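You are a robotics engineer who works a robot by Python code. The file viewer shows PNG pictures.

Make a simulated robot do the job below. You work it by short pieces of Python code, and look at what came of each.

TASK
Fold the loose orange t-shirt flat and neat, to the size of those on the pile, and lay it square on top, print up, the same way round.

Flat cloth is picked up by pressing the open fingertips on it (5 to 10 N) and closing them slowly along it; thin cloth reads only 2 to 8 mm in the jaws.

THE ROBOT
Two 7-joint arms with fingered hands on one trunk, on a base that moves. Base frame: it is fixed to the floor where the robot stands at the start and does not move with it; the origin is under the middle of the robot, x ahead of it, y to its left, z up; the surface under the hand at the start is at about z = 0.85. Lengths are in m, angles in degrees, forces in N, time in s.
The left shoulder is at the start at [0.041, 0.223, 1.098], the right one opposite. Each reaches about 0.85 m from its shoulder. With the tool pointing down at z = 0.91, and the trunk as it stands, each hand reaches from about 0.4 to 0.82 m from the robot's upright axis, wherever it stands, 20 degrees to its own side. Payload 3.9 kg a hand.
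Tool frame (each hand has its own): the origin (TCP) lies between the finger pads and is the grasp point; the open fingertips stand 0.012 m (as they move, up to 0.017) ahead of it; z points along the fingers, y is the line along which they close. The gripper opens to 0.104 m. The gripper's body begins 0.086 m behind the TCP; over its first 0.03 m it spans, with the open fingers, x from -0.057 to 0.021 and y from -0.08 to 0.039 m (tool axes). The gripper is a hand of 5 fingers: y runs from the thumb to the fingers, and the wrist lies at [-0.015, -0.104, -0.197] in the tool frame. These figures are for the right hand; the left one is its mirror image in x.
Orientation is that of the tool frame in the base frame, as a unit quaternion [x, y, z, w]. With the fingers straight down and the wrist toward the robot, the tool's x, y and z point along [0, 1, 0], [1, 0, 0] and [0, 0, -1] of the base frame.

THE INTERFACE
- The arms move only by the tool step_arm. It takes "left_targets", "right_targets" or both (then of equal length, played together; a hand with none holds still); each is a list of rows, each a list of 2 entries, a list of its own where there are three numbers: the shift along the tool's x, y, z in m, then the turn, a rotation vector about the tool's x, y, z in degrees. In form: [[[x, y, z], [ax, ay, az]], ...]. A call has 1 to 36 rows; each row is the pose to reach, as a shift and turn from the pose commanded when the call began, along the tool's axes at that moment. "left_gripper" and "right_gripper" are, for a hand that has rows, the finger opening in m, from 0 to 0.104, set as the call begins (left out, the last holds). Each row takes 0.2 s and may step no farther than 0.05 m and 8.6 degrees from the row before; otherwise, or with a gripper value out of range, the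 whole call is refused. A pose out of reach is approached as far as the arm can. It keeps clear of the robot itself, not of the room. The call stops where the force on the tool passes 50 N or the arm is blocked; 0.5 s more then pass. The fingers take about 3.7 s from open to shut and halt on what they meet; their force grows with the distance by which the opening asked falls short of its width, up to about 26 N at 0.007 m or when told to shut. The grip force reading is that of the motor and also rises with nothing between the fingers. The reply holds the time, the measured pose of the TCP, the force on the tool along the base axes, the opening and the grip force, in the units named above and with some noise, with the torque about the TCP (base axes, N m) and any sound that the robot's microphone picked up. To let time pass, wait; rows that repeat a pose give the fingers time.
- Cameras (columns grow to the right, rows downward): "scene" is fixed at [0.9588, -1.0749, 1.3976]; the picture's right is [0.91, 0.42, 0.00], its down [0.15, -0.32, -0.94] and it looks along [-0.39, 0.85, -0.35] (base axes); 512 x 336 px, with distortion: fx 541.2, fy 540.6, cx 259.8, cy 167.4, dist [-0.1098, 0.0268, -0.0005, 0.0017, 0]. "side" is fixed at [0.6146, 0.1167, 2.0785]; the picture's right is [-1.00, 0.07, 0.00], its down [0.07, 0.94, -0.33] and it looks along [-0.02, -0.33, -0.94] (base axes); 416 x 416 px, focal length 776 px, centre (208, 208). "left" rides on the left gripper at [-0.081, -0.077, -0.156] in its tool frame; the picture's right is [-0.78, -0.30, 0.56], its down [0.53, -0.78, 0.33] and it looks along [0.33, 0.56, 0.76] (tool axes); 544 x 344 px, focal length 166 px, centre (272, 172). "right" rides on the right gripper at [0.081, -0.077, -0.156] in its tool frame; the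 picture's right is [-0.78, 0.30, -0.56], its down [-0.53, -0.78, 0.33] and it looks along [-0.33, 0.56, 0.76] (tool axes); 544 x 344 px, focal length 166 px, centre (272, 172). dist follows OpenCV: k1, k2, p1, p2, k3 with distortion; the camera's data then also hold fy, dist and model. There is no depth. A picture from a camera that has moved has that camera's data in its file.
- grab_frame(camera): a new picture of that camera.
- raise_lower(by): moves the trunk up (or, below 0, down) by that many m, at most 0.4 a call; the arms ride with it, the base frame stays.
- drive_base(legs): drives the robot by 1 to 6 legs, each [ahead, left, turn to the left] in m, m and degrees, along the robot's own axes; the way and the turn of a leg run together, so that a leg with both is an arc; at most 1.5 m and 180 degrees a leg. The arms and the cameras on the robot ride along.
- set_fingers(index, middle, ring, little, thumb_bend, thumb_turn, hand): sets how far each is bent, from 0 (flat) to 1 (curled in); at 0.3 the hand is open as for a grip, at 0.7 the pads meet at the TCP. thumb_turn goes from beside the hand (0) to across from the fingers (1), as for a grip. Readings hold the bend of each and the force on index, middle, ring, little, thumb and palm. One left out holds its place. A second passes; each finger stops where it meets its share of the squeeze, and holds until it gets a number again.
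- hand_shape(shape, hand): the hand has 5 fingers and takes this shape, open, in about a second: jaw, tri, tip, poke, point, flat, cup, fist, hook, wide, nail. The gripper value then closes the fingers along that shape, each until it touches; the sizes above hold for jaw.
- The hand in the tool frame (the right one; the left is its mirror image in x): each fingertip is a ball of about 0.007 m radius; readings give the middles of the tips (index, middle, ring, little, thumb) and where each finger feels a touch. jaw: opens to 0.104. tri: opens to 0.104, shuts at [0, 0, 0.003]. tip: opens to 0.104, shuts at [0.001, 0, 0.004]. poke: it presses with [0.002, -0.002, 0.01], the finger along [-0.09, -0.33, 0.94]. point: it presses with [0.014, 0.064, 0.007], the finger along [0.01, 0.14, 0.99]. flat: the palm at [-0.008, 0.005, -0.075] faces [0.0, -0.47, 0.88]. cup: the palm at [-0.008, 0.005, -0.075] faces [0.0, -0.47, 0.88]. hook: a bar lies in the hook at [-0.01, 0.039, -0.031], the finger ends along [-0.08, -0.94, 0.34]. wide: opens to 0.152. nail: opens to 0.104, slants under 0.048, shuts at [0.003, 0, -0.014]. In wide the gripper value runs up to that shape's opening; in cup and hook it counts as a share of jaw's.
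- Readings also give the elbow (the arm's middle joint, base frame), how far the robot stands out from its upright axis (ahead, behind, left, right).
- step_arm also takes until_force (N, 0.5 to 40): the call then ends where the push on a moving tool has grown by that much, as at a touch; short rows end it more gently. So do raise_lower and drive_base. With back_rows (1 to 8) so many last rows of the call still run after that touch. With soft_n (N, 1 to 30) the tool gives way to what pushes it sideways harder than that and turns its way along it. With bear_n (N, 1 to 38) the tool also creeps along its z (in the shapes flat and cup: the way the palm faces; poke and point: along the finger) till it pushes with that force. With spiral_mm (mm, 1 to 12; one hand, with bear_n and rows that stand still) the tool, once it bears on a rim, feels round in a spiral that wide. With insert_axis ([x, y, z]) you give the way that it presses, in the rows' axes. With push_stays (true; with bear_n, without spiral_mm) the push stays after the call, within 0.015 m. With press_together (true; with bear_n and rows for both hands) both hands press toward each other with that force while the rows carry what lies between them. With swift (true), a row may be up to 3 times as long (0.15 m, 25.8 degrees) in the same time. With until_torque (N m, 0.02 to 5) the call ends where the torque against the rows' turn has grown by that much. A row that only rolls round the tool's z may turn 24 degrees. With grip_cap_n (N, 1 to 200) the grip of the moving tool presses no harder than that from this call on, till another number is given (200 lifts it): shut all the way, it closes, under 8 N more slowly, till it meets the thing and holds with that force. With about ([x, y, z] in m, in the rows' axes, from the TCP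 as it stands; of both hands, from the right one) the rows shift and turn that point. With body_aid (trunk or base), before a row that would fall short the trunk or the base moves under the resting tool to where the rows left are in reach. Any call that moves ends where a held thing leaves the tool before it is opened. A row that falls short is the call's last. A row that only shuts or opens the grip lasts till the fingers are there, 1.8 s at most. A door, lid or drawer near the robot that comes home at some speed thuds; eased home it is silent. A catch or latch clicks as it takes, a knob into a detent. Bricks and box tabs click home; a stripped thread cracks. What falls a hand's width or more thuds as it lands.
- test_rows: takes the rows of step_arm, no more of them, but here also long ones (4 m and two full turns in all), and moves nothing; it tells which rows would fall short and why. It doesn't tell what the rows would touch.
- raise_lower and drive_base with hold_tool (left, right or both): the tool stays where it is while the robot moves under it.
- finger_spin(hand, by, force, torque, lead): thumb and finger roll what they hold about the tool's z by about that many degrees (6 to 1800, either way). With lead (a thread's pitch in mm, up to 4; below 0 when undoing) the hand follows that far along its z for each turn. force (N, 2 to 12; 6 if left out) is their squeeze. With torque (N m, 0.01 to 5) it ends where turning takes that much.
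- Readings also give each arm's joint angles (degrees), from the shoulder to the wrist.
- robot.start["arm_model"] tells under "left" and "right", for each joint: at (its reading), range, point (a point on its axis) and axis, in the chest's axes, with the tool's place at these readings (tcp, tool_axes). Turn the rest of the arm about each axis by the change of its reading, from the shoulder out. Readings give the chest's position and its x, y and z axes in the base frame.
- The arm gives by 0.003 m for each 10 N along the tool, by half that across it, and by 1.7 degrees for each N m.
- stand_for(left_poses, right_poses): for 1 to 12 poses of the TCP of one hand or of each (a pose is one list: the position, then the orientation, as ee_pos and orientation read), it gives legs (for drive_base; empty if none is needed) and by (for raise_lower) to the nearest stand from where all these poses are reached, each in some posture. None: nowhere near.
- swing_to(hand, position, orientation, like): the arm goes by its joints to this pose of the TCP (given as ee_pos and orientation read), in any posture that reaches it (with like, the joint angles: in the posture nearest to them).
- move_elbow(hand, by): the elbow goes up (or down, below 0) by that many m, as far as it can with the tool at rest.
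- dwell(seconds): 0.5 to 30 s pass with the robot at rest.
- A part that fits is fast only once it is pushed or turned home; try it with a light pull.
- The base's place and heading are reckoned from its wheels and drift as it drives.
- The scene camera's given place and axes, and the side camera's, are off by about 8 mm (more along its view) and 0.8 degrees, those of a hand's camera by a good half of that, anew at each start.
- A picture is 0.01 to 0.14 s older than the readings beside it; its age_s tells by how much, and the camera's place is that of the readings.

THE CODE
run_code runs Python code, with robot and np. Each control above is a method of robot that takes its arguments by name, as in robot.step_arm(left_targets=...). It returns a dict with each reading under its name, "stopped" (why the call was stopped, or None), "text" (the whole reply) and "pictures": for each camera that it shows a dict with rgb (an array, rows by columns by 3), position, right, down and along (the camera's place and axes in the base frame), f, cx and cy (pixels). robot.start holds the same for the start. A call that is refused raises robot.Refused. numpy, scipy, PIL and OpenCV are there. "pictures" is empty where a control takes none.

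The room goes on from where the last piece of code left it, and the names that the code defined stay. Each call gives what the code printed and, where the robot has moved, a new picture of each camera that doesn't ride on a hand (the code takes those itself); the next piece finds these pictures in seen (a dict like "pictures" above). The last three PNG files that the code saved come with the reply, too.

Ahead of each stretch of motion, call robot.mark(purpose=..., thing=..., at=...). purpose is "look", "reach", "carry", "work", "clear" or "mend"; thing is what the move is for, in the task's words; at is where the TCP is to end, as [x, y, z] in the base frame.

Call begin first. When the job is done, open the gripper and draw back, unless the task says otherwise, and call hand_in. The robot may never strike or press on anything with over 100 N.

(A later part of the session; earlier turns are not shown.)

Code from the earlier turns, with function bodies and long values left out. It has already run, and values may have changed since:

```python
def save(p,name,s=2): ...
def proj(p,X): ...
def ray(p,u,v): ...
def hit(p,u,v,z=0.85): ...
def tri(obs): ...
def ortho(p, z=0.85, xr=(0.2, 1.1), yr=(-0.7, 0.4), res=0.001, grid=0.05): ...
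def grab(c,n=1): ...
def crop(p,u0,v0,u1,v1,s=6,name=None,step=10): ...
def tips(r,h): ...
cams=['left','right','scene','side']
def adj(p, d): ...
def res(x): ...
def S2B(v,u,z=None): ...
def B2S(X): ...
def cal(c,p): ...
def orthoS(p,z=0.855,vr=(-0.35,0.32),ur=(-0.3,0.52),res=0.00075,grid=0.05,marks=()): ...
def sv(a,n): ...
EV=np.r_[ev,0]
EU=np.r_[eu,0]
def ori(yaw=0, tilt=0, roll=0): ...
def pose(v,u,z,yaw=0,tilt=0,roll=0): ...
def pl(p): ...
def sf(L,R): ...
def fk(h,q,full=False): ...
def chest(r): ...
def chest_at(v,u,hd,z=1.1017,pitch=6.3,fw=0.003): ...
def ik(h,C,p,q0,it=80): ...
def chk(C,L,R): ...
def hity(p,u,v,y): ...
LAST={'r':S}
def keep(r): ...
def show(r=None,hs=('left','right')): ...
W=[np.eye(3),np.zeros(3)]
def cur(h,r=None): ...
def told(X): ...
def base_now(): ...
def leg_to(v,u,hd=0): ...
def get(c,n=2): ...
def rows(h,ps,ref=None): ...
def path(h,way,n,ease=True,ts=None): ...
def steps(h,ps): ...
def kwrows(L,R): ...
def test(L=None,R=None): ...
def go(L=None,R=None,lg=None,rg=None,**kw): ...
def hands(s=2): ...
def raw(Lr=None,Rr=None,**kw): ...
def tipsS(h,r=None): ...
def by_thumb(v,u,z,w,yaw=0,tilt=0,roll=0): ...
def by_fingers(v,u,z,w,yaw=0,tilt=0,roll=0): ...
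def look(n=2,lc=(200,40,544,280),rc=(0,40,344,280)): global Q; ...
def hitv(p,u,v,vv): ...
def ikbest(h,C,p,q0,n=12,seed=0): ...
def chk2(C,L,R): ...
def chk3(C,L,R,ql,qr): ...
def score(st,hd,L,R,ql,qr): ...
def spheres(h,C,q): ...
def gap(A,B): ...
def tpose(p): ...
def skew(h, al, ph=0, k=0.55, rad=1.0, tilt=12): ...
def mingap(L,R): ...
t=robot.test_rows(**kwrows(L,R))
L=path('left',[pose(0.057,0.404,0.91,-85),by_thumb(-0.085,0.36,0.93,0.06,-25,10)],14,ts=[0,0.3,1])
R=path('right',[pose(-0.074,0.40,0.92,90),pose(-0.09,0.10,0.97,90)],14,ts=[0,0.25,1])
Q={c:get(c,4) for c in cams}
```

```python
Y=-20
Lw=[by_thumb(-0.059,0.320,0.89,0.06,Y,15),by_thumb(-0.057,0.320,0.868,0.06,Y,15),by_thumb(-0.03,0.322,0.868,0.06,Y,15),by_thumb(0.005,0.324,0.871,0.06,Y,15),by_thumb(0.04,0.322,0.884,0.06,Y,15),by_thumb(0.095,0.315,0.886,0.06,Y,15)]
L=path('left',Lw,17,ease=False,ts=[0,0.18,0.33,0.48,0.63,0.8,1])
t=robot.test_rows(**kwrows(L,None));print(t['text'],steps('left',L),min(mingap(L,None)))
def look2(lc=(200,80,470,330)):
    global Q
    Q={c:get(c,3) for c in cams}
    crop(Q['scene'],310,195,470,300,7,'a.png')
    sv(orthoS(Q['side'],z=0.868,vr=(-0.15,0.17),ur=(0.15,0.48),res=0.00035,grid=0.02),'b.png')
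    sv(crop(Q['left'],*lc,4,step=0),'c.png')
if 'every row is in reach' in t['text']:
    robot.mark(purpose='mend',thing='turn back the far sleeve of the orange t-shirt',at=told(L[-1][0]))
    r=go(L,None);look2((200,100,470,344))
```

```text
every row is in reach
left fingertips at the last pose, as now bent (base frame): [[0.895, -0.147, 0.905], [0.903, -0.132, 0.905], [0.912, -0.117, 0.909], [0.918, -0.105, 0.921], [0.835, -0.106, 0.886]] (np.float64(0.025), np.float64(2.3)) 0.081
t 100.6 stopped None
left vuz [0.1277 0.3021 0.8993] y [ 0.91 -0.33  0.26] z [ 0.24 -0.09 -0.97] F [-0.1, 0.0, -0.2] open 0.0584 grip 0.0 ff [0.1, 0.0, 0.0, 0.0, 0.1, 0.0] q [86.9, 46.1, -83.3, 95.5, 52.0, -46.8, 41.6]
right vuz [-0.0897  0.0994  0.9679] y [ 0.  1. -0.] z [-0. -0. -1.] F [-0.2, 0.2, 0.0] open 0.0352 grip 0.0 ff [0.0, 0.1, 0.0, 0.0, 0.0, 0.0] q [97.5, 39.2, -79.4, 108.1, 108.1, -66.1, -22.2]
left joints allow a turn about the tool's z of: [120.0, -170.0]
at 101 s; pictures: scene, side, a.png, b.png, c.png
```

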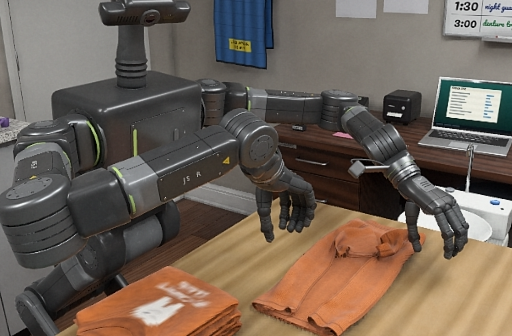

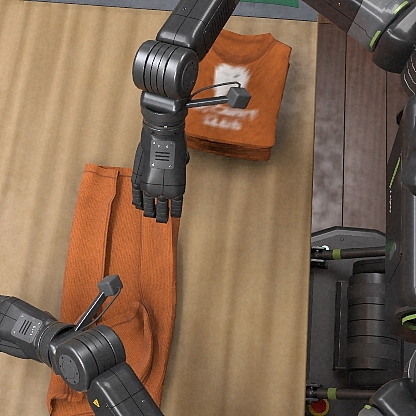

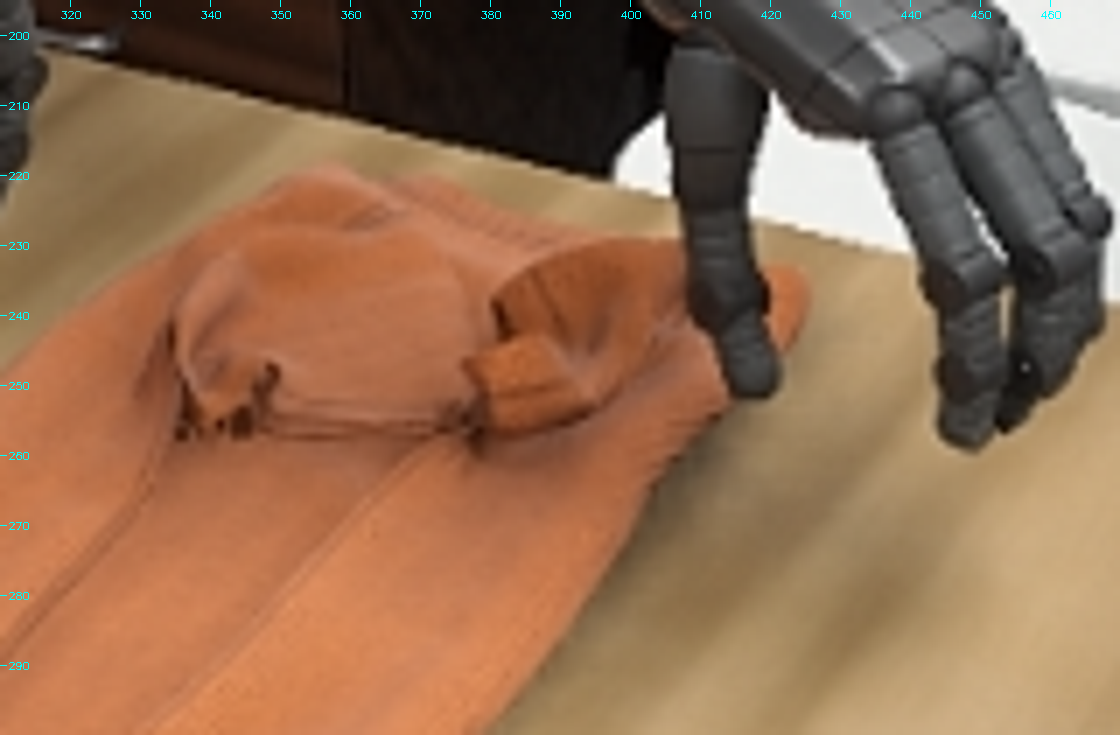

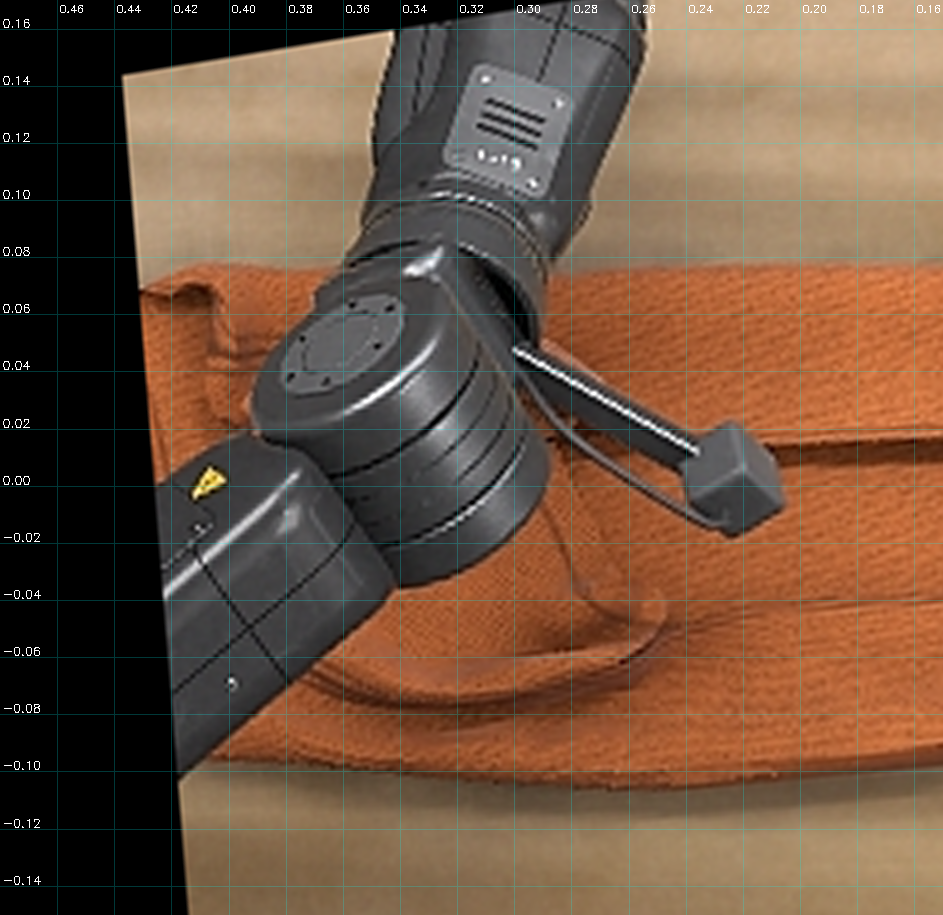

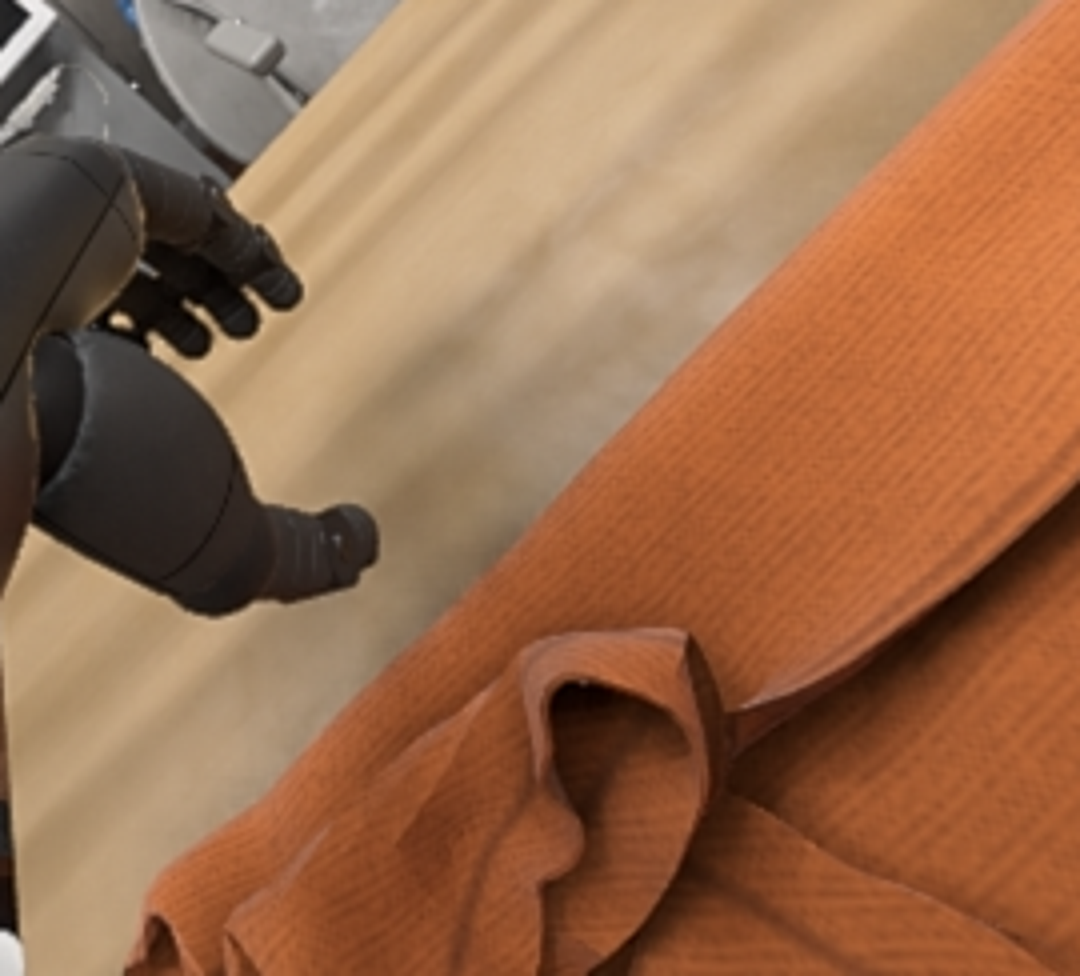

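```python
Lw=[by_thumb(0.06,0.31,0.92,0.06,Y,16),by_thumb(-0.05,0.295,0.915,0.06,Y,18),by_thumb(-0.088,0.285,0.889,0.06,Y,18),by_thumb(-0.080,0.285,0.873,0.06,Y,18),by_thumb(-0.055,0.286,0.870,0.06,Y,18),by_thumb(-0.025,0.288,0.868,0.06,Y,18),by_thumb(0.003,0.29,0.869,0.06,Y,18)]
L=path('left',Lw,20,ease=False,ts=[0,0.1,0.28,0.40,0.5,0.66,0.83,1])
t=robot.test_rows(**kwrows(L,None));print(t['text'],steps('left',L),min(mingap(L,None)))
if 'every row is in reach' in t['text'] and min(mingap(L,None))>0.015:
    robot.mark(purpose='mend',thing='stroke the near sleeve of the orange t-shirt flat',at=told(L[-1][0]))
    r=go(L,None);look2((200,100,470,344))
```

```text
every row is in reach
left fingertips at the last pose, as now bent (base frame): [[0.8, -0.155, 0.891], [0.808, -0.141, 0.891], [0.816, -0.126, 0.895], [0.821, -0.113, 0.907], [0.74, -0.115, 0.869]] (np.float64(0.035), np.float64(0.6)) 0.056
t 105.1 stopped None
left vuz [0.0356 0.2781 0.8833] y [ 0.89 -0.32  0.31] z [ 0.29 -0.1  -0.95] F [-0.4, -0.1, -0.2] open 0.0584 grip 0.0 ff [0.0, 0.1, 0.1, 0.1, 0.0, 0.1] q [81.2, 53.0, -83.2, 118.4, 34.1, -54.5, 60.4]
right vuz [-0.0898  0.0995  0.9679] y [ 0.  1. -0.] z [-0. -0. -1.] F [0.1, 0.4, -0.1] open 0.0352 grip 0.1 ff [0.0, 0.0, 0.0, 0.0, 0.1, 0.0] q [97.6, 39.1, -79.3, 108.0, 108.2, -66.2, -22.2]
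left joints allow a turn about the tool's z of: [30.0, -120.0]
at 106 s; pictures: scene, side, a.png, b.png, c.png
```

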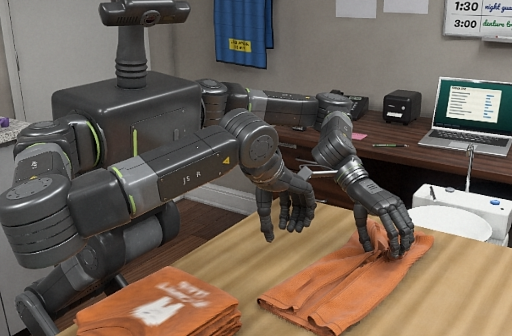

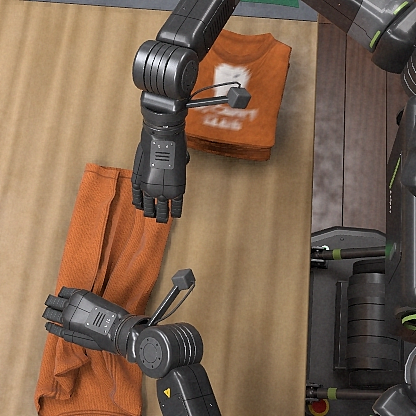

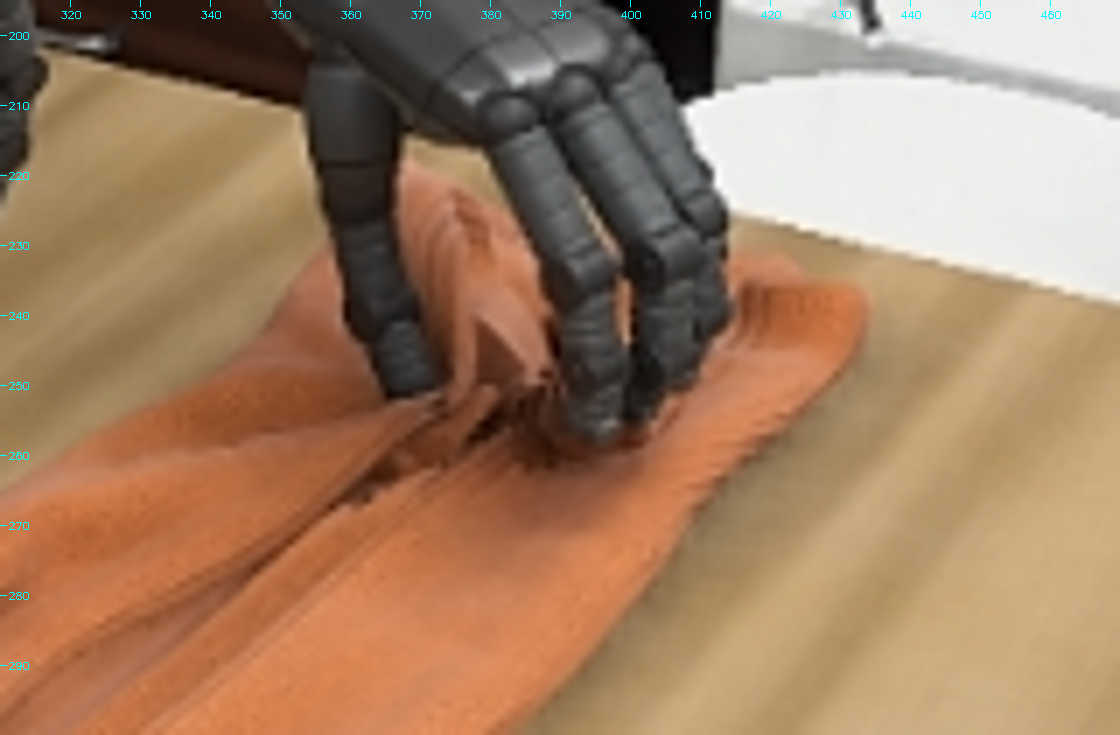

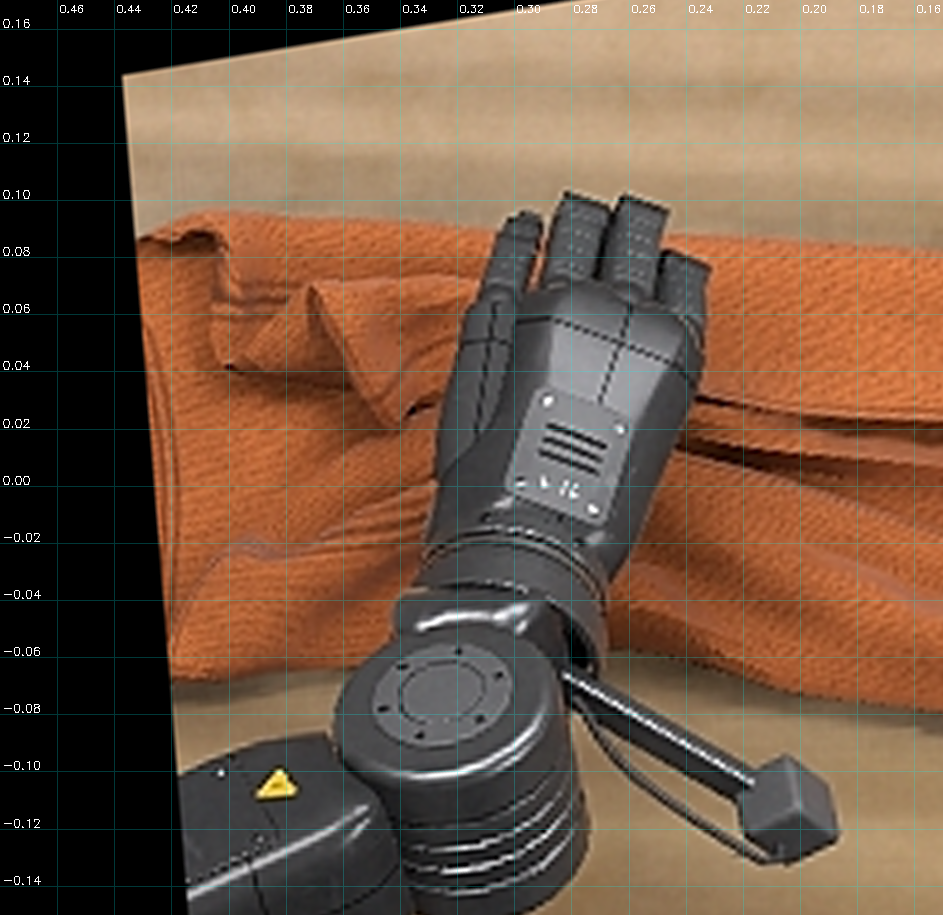

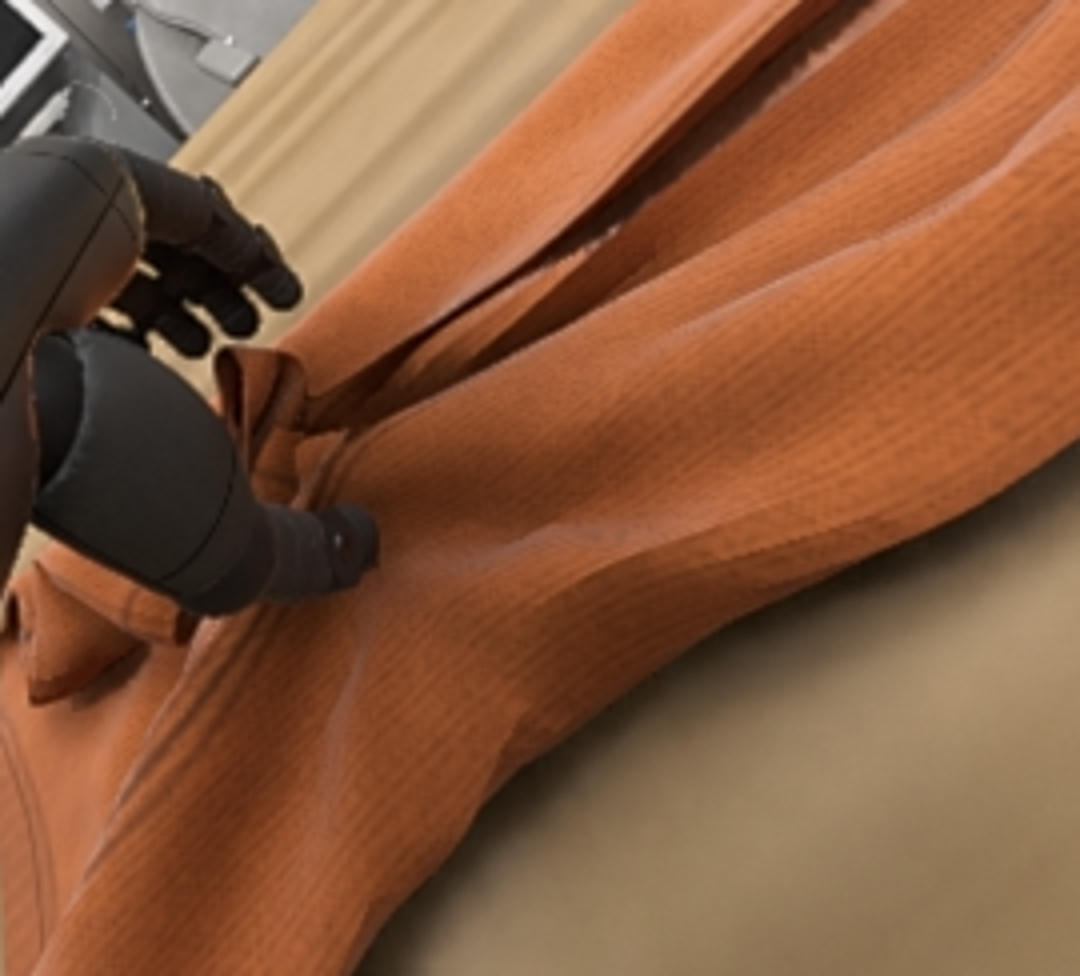

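```python
robot.mark(purpose='mend',thing='spread the pleated strip of the orange t-shirt back out',at=told(S2B(0.0,0.283,0.866)))
pe=by_thumb(0.003,0.29,0.866,0.06,-12,0)
L=path('left',[pe],4,ease=False)+[pe]*3
r=go(L,None,bear_n=3)
print(np.round(tipsS('left'),3))
p0,R0=cur('left')
d=R0.T@(-0.036*EV-0.003*EU)
Lr=[[[float(d[0]*min(1,(i+1)/8)),float(d[1]*min(1,(i+1)/8)),0],[0,0,0]] for i in range(9)]
r=raw(Lr,None,left_gripper=0.10,bear_n=3)
print(np.round(tipsS('left'),3))
look2((200,60,500,344))
sv(orthoS(Q['side'],z=0.862,vr=(-0.15,0.13),ur=(-0.05,0.48),res=0.00045,grid=0.02),'b.png')
```

```text
t 107.5 stopped None
left vuz [0.0397 0.282  0.8671] y [ 0.98 -0.21 -0.  ] z [-0. -0. -1.] F [-0.3, -0.5, 1.0] open 0.0588 grip 0.2 ff [0.0, 0.0, 0.0, 0.0, 0.0, 0.0] q [86.7, 44.5, -83.7, 107.1, 53.7, -68.7, 55.6]
right vuz [-0.0898  0.0992  0.9679] y [ 0.  1. -0.] z [-0. -0. -1.] F [0.0, 0.2, -0.1] open 0.0352 grip 0.1 ff [0.0, 0.0, 0.0, 0.0, 0.0, 0.0] q [97.6, 39.1, -79.3, 108.1, 108.2, -66.2, -22.2]
left joints allow a turn about the tool's z of: [190.0, -140.0]
[[0.075 0.268 0.863]
 [0.078 0.285 0.864]
 [0.083 0.302 0.866]
 [0.088 0.314 0.878]
 [0.003 0.29  0.865]]
t 110.1 stopped None
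left vuz [0.0049 0.2788 0.8643] y [ 0.98 -0.21  0.01] z [ 0.01 -0.   -1.  ] F [0.9, -0.2, 3.0] open 0.0916 grip 0.1 ff [0.0, 0.1, 0.0, 0.0, 0.1, 0.0] q [85.3, 47.1, -83.6, 115.2, 50.6, -71.4, 60.6]
right vuz [-0.0898  0.0992  0.9679] y [ 0.  1. -0.] z [-0. -0. -1.] F [0.0, 0.3, -0.1] open 0.0352 grip 0.0 ff [0.0, 0.0, 0.0, 0.1, 0.0, 0.0] q [97.6, 39.1, -79.3, 108.0, 108.2, -66.2, -22.2]
[[ 0.058  0.261  0.862]
 [ 0.063  0.278  0.861]
 [ 0.066  0.295  0.865]
 [ 0.069  0.31   0.882]
 [-0.051  0.291  0.862]]
at 113 s; pictures: scene, side, a.png, c.png, b.png
```

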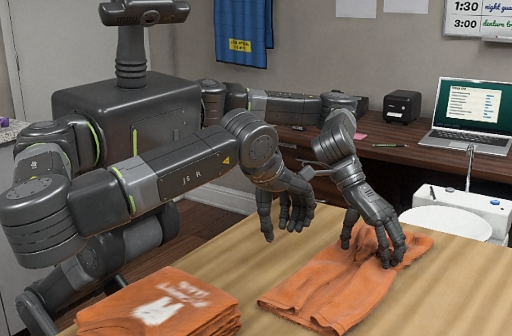

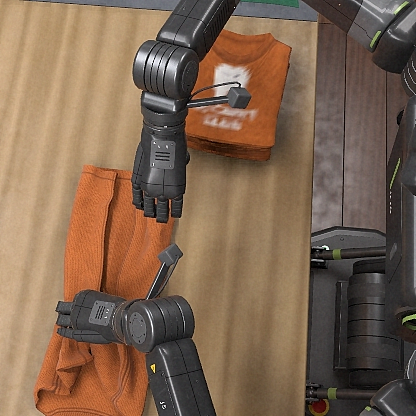

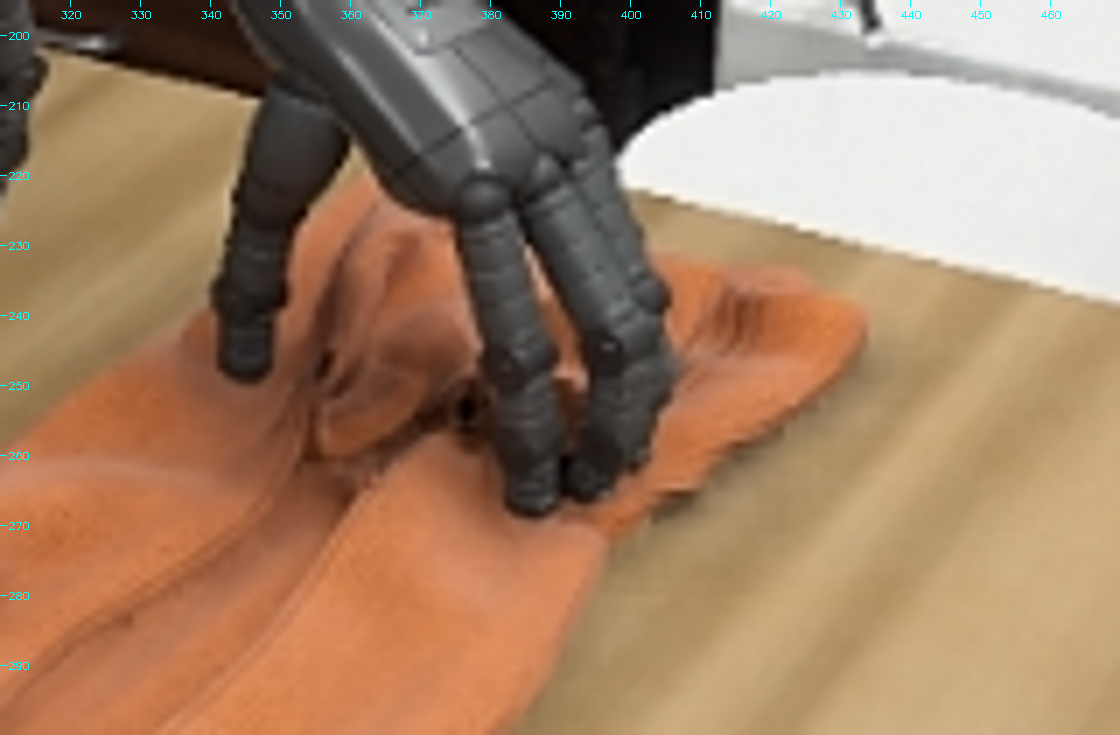

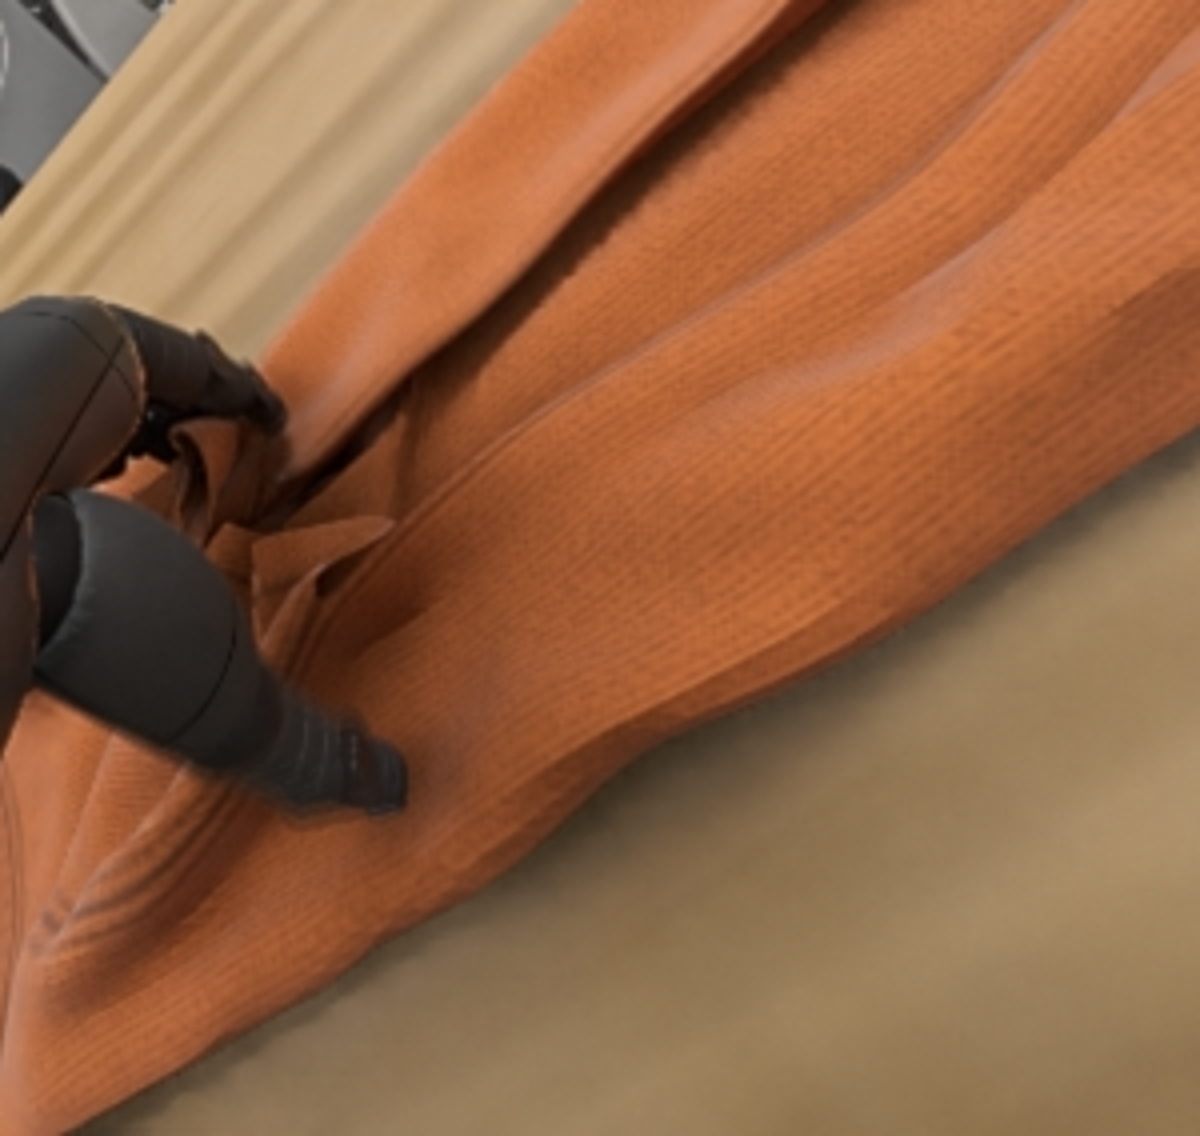

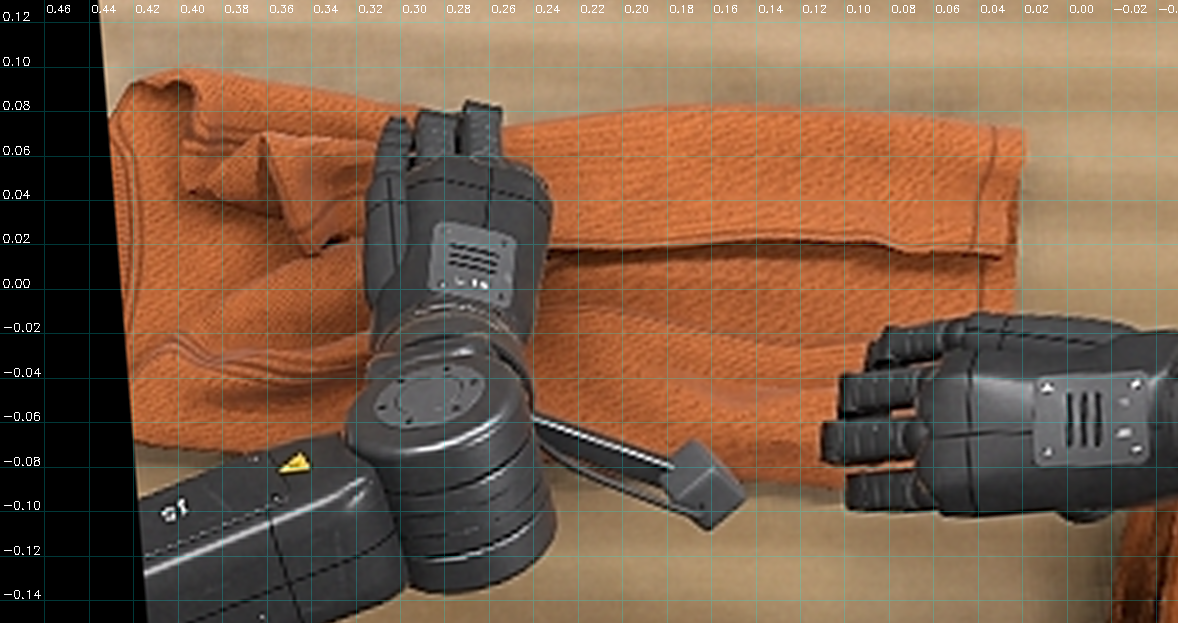

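```python
L=path('left',[pose(0.006,0.28,0.905,-12,0),pose(0.04,0.345,0.945,-15,0)],8,ts=[0,0.4,1])
robot.mark(purpose='mend',thing='open out the far sleeve of the orange t-shirt',at=told(S2B(0.04,0.345,0.88)))
r=go(L[:3],None)
L=path('left',[pose(0.04,0.345,0.945,-15,0)],7)
r=go(L,None,lg=0.05)
Q={c:get(c,4) for c in cams}
crop(Q['scene'],320,200,450,290,9,'a.png')
sv(np.hstack([orthoS(Q['left'],z=z,vr=(-0.11,0.12),ur=(0.2,0.46),res=0.0004,grid=0.02) for z in(0.87,)]+[orthoS(Q['side'],z=0.87,vr=(-0.11,0.12),ur=(0.2,0.46),res=0.0004,grid=0.02)]),'b.png')
crop(Q['left'],250,130,400,290,7,'c.png')
```

```text
t 114.7 stopped None
left vuz [0.0048 0.2797 0.8988] y [ 0.98 -0.21 -0.  ] z [-0. -0. -1.] F [0.0, 0.0, -0.2] open 0.0976 grip 0.1 ff [0.0, 0.1, 0.0, 0.0, 0.0, 0.1] q [88.6, 47.0, -80.9, 115.4, 55.7, -74.8, 58.7]
right vuz [-0.0898  0.0993  0.9681] y [ 0.  1. -0.] z [-0. -0. -1.] F [0.4, 0.1, 0.1] open 0.0352 grip 0.0 ff [0.0, 0.0, 0.1, 0.0, 0.0, 0.0] q [97.7, 39.1, -79.3, 108.1, 108.2, -66.2, -22.2]
left joints allow a turn about the tool's z of: [200.0, -130.0]
t 116.5 stopped None
left vuz [0.0406 0.3459 0.9447] y [ 0.97 -0.26 -0.  ] z [-0. -0. -1.] F [0.0, 0.1, -0.3] open 0.0492 grip 0.0 ff [0.0, 0.1, 0.1, 0.0, 0.0, 0.0] q [93.4, 53.4, -78.0, 106.5, 68.0, -70.8, 40.2]
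right vuz [-0.0898  0.0997  0.968 ] y [ 0.  1. -0.] z [-0. -0. -1.] F [0.1, 0.2, -0.2] open 0.0352 grip 0.0 ff [0.0, 0.0, 0.1, 0.0, 0.0, 0.0] q [97.7, 39.1, -79.3, 108.1, 108.2, -66.2, -22.2]
left joints allow a turn about the tool's z of: [170.0, -160.0]
at 117 s; pictures: scene, side, a.png, b.png, c.png
```

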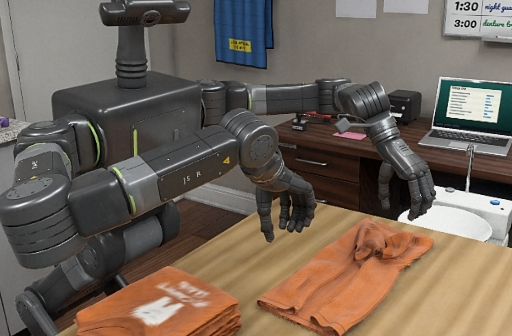

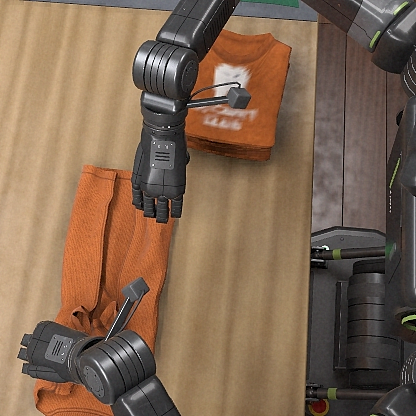

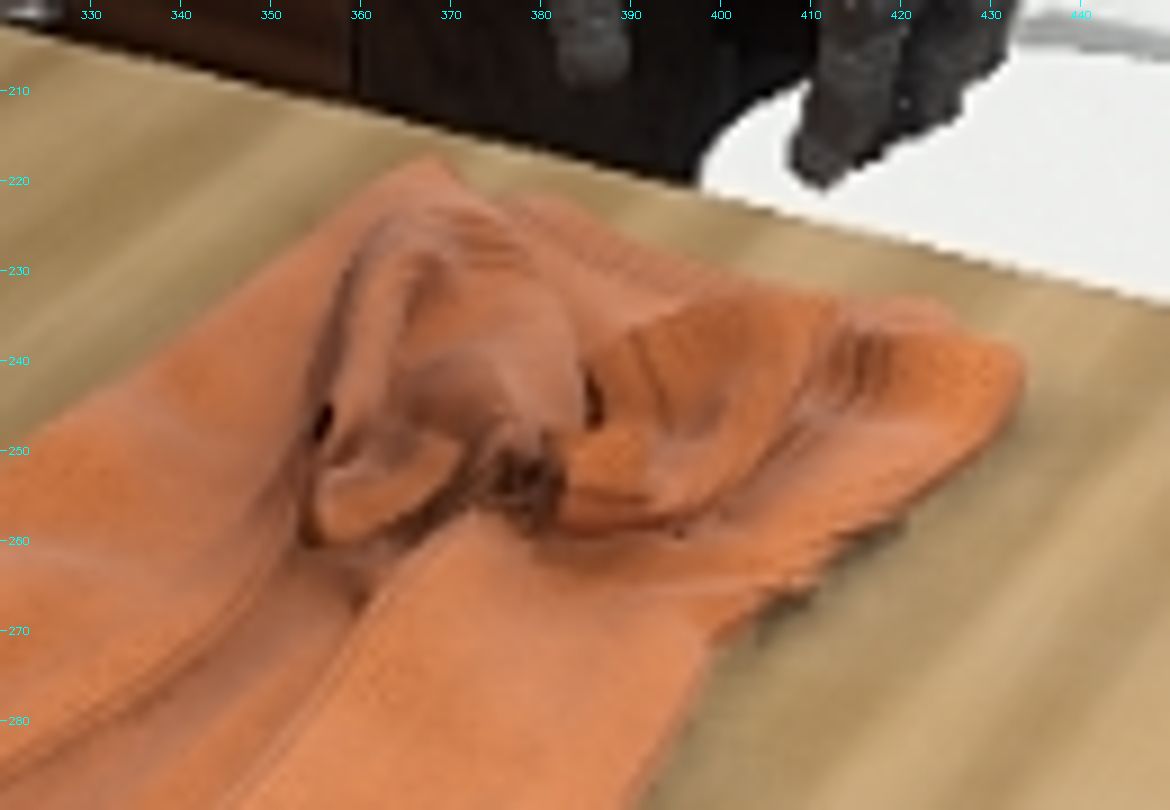

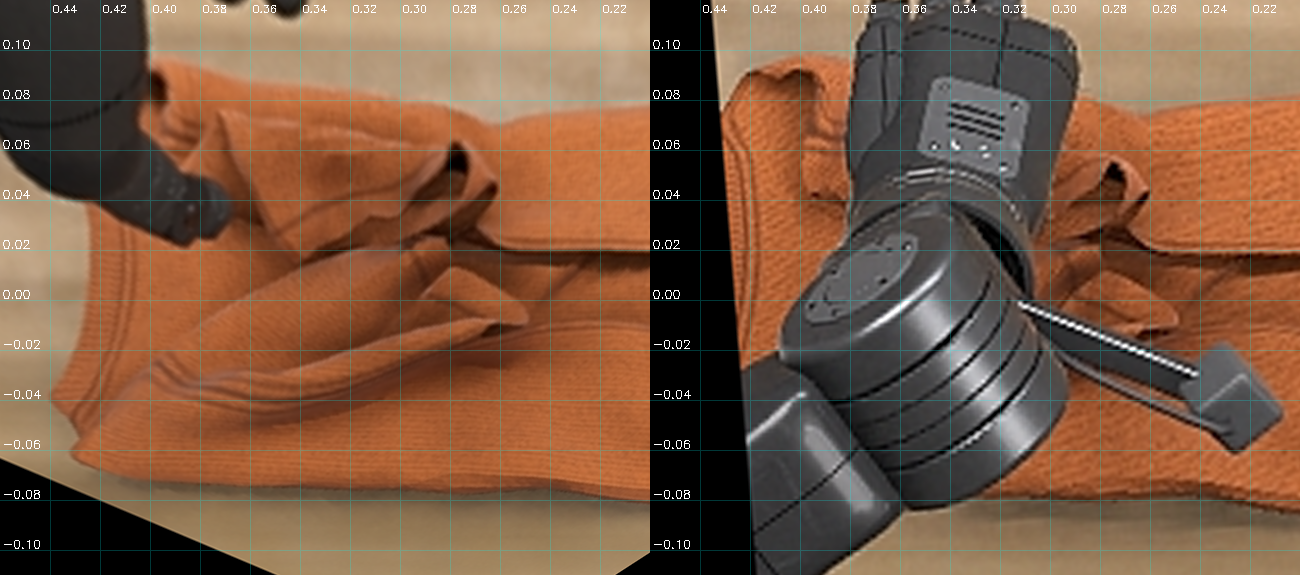

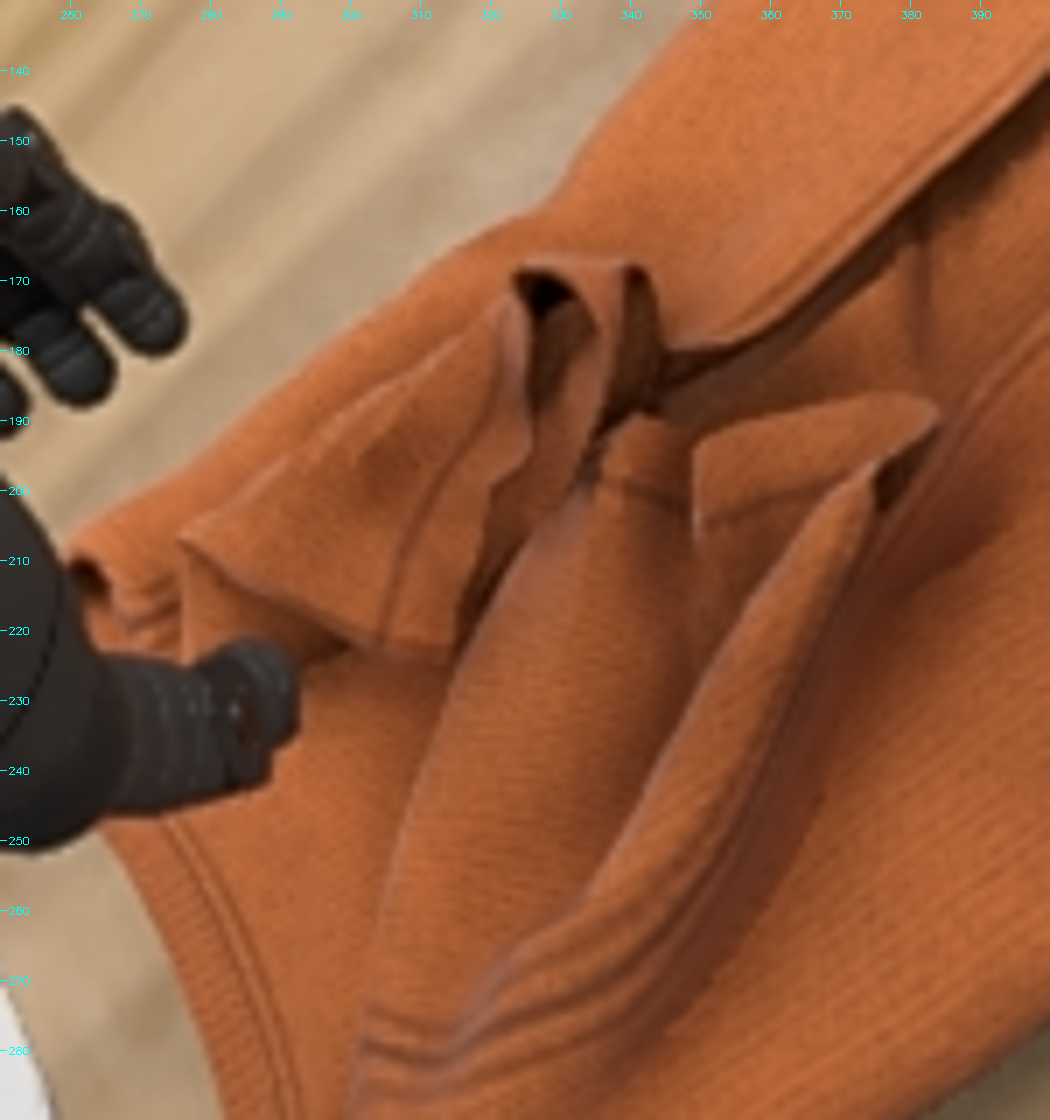

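```python
for n,a,b in[('far tip',(314.5,223.5),(385,240.5)),('far fold top',(276,207),(411,233)),('far cuff low',(341,168),(381,255)),('near tip',(342,190),(378,248.5)),('near cuff kink',(349.5,194),(370.5,249)),('near low',(383.5,189),(355,258)),('near ridge end',(374,197),(357,251)),('near sh seam',(301.5,276),(378,229))]:
    X,e=tri([(Q['left'],*a),(Q['scene'],*b)]);print(n,np.round(B2S(X),3),e)
crop(Q['right'],230,90,380,240,7,'a.png')
crop(Q['side'],40,280,160,400,8,'b.png')
```

```text
far tip [0.016 0.34  0.87 ] [array([-0.3, -0.1]), array([-0.2,  0.1])]
far fold top [0.062 0.364 0.89 ] [array([0.7, 0.2]), array([ 0.4, -0.3])]
far cuff low [0.04  0.262 0.881] [array([1.1, 0.3]), array([ 0.7, -0.2])]
near tip [0.022 0.283 0.879] [array([-1.5, -0.4]), array([-0.9,  0.2])]
near cuff kink [0.01  0.28  0.877] [array([0.6, 0.2]), array([ 0.4, -0.1])]
near low [-0.008  0.249  0.866] [array([0.6, 0.2]), array([ 0.3, -0. ])]
near ridge end [-0.01   0.263  0.874] [array([1.4, 0.4]), array([ 0.7, -0. ])]
near sh seam [-0.022  0.398  0.863] [array([1.1, 0.5]), array([ 0.7, -0.2])]
at 117 s; pictures: a.png, b.png
```

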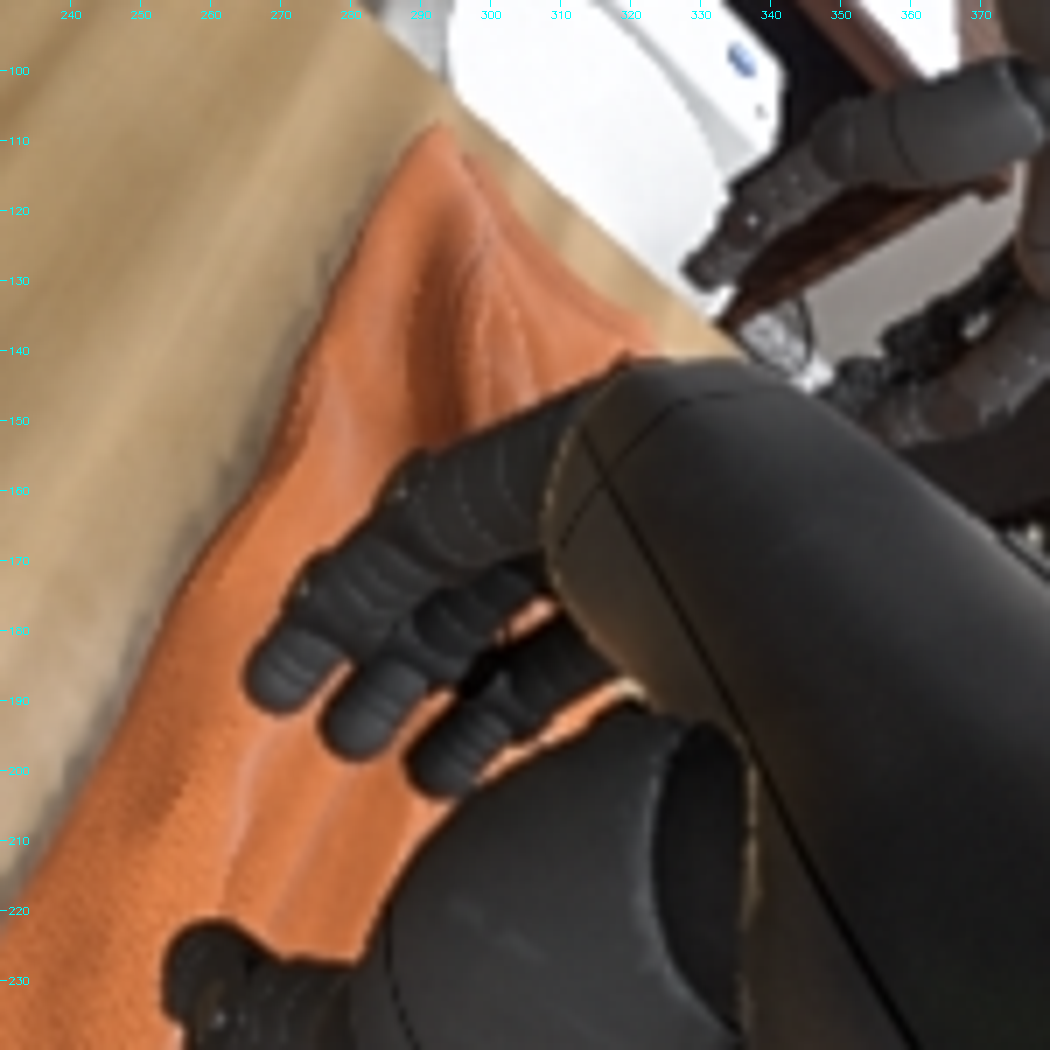

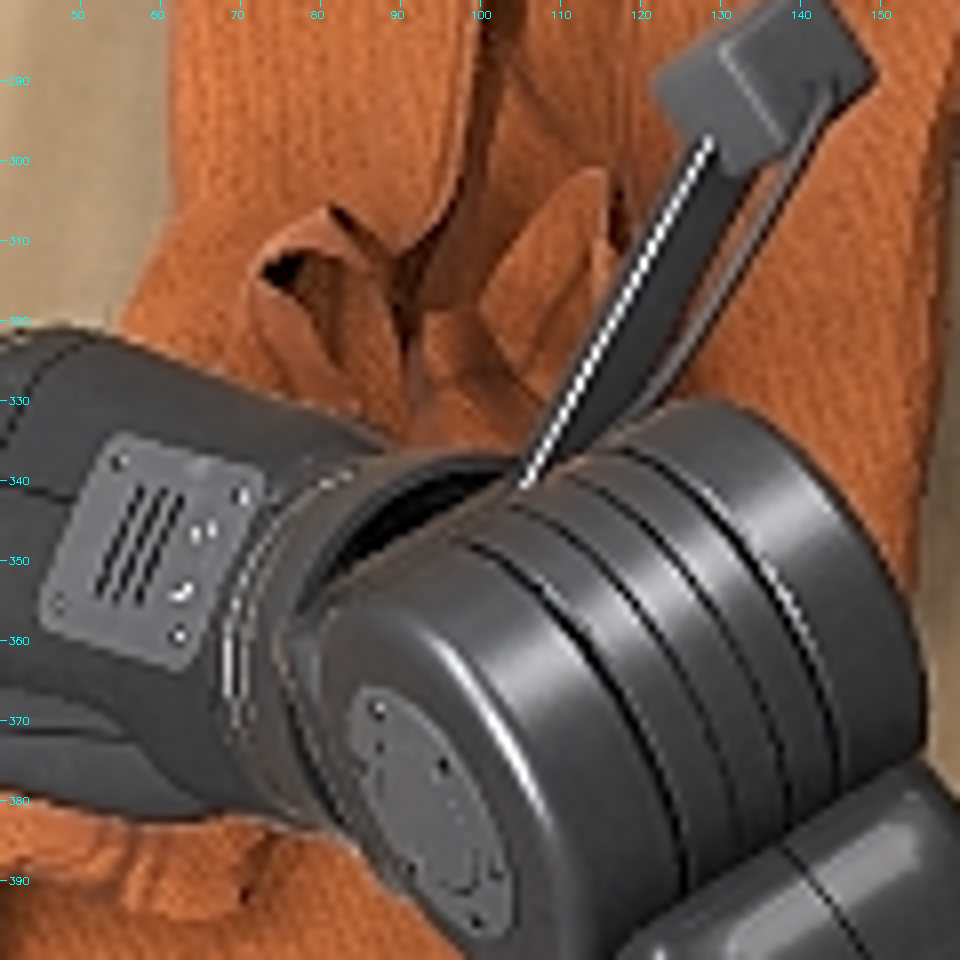

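```python
L=path('left',[pose(0.030,0.341,0.91,-55,13),pose(0.030,0.340,0.878,-60,15)],9,ts=[0,0.7,1])
t=robot.test_rows(**kwrows(L,None));print(t['text'],steps('left',L),min(mingap(L,None)))
if 'every row is in reach' in t['text'] and steps('left',L)[1]<8.5:
    robot.mark(purpose='mend',thing='take the far sleeve of the orange t-shirt by its tip',at=told(L[-1][0]))
    r=go(L,None,lg=0.04)
    print(np.round(tipsS('left'),3))
    Q={c:get(c,3) for c in cams}
    crop(Q['scene'],340,200,450,280,9,'a.png');crop(Q['left'],220,140,370,280,7,'c.png')
```

```text
every row is in reach
left fingertips at the last pose, as now bent (base frame): [[0.781, -0.103, 0.882], [0.797, -0.096, 0.882], [0.812, -0.091, 0.887], [0.825, -0.085, 0.899], [0.764, -0.042, 0.867]] (np.float64(0.012), np.float64(8.3)) 0.121
t 118.8 stopped None
left vuz [0.0299 0.3402 0.878 ] y [ 0.49 -0.83  0.26] z [ 0.13 -0.22 -0.97] F [-0.1, 0.0, -0.2] open 0.0404 grip 0.0 ff [0.0, 0.0, 0.0, 0.0, 0.1, 0.0] q [75.4, 60.3, -71.7, 97.4, 106.8, -45.1, -35.3]
right vuz [-0.0899  0.0999  0.9681] y [ 0.  1. -0.] z [-0. -0. -1.] F [0.1, 0.1, -0.2] open 0.0352 grip 0.1 ff [0.0, 0.0, 0.1, 0.1, 0.0, 0.1] q [97.8, 39.1, -79.2, 108.1, 108.3, -66.3, -22.2]
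left joints allow a turn about the tool's z of: [150.0, -180.0]
[[0.039 0.314 0.881]
 [0.052 0.322 0.881]
 [0.066 0.331 0.885]
 [0.08  0.339 0.898]
 [0.018 0.362 0.868]]
at 119 s; pictures: scene, side, a.png, c.png
```

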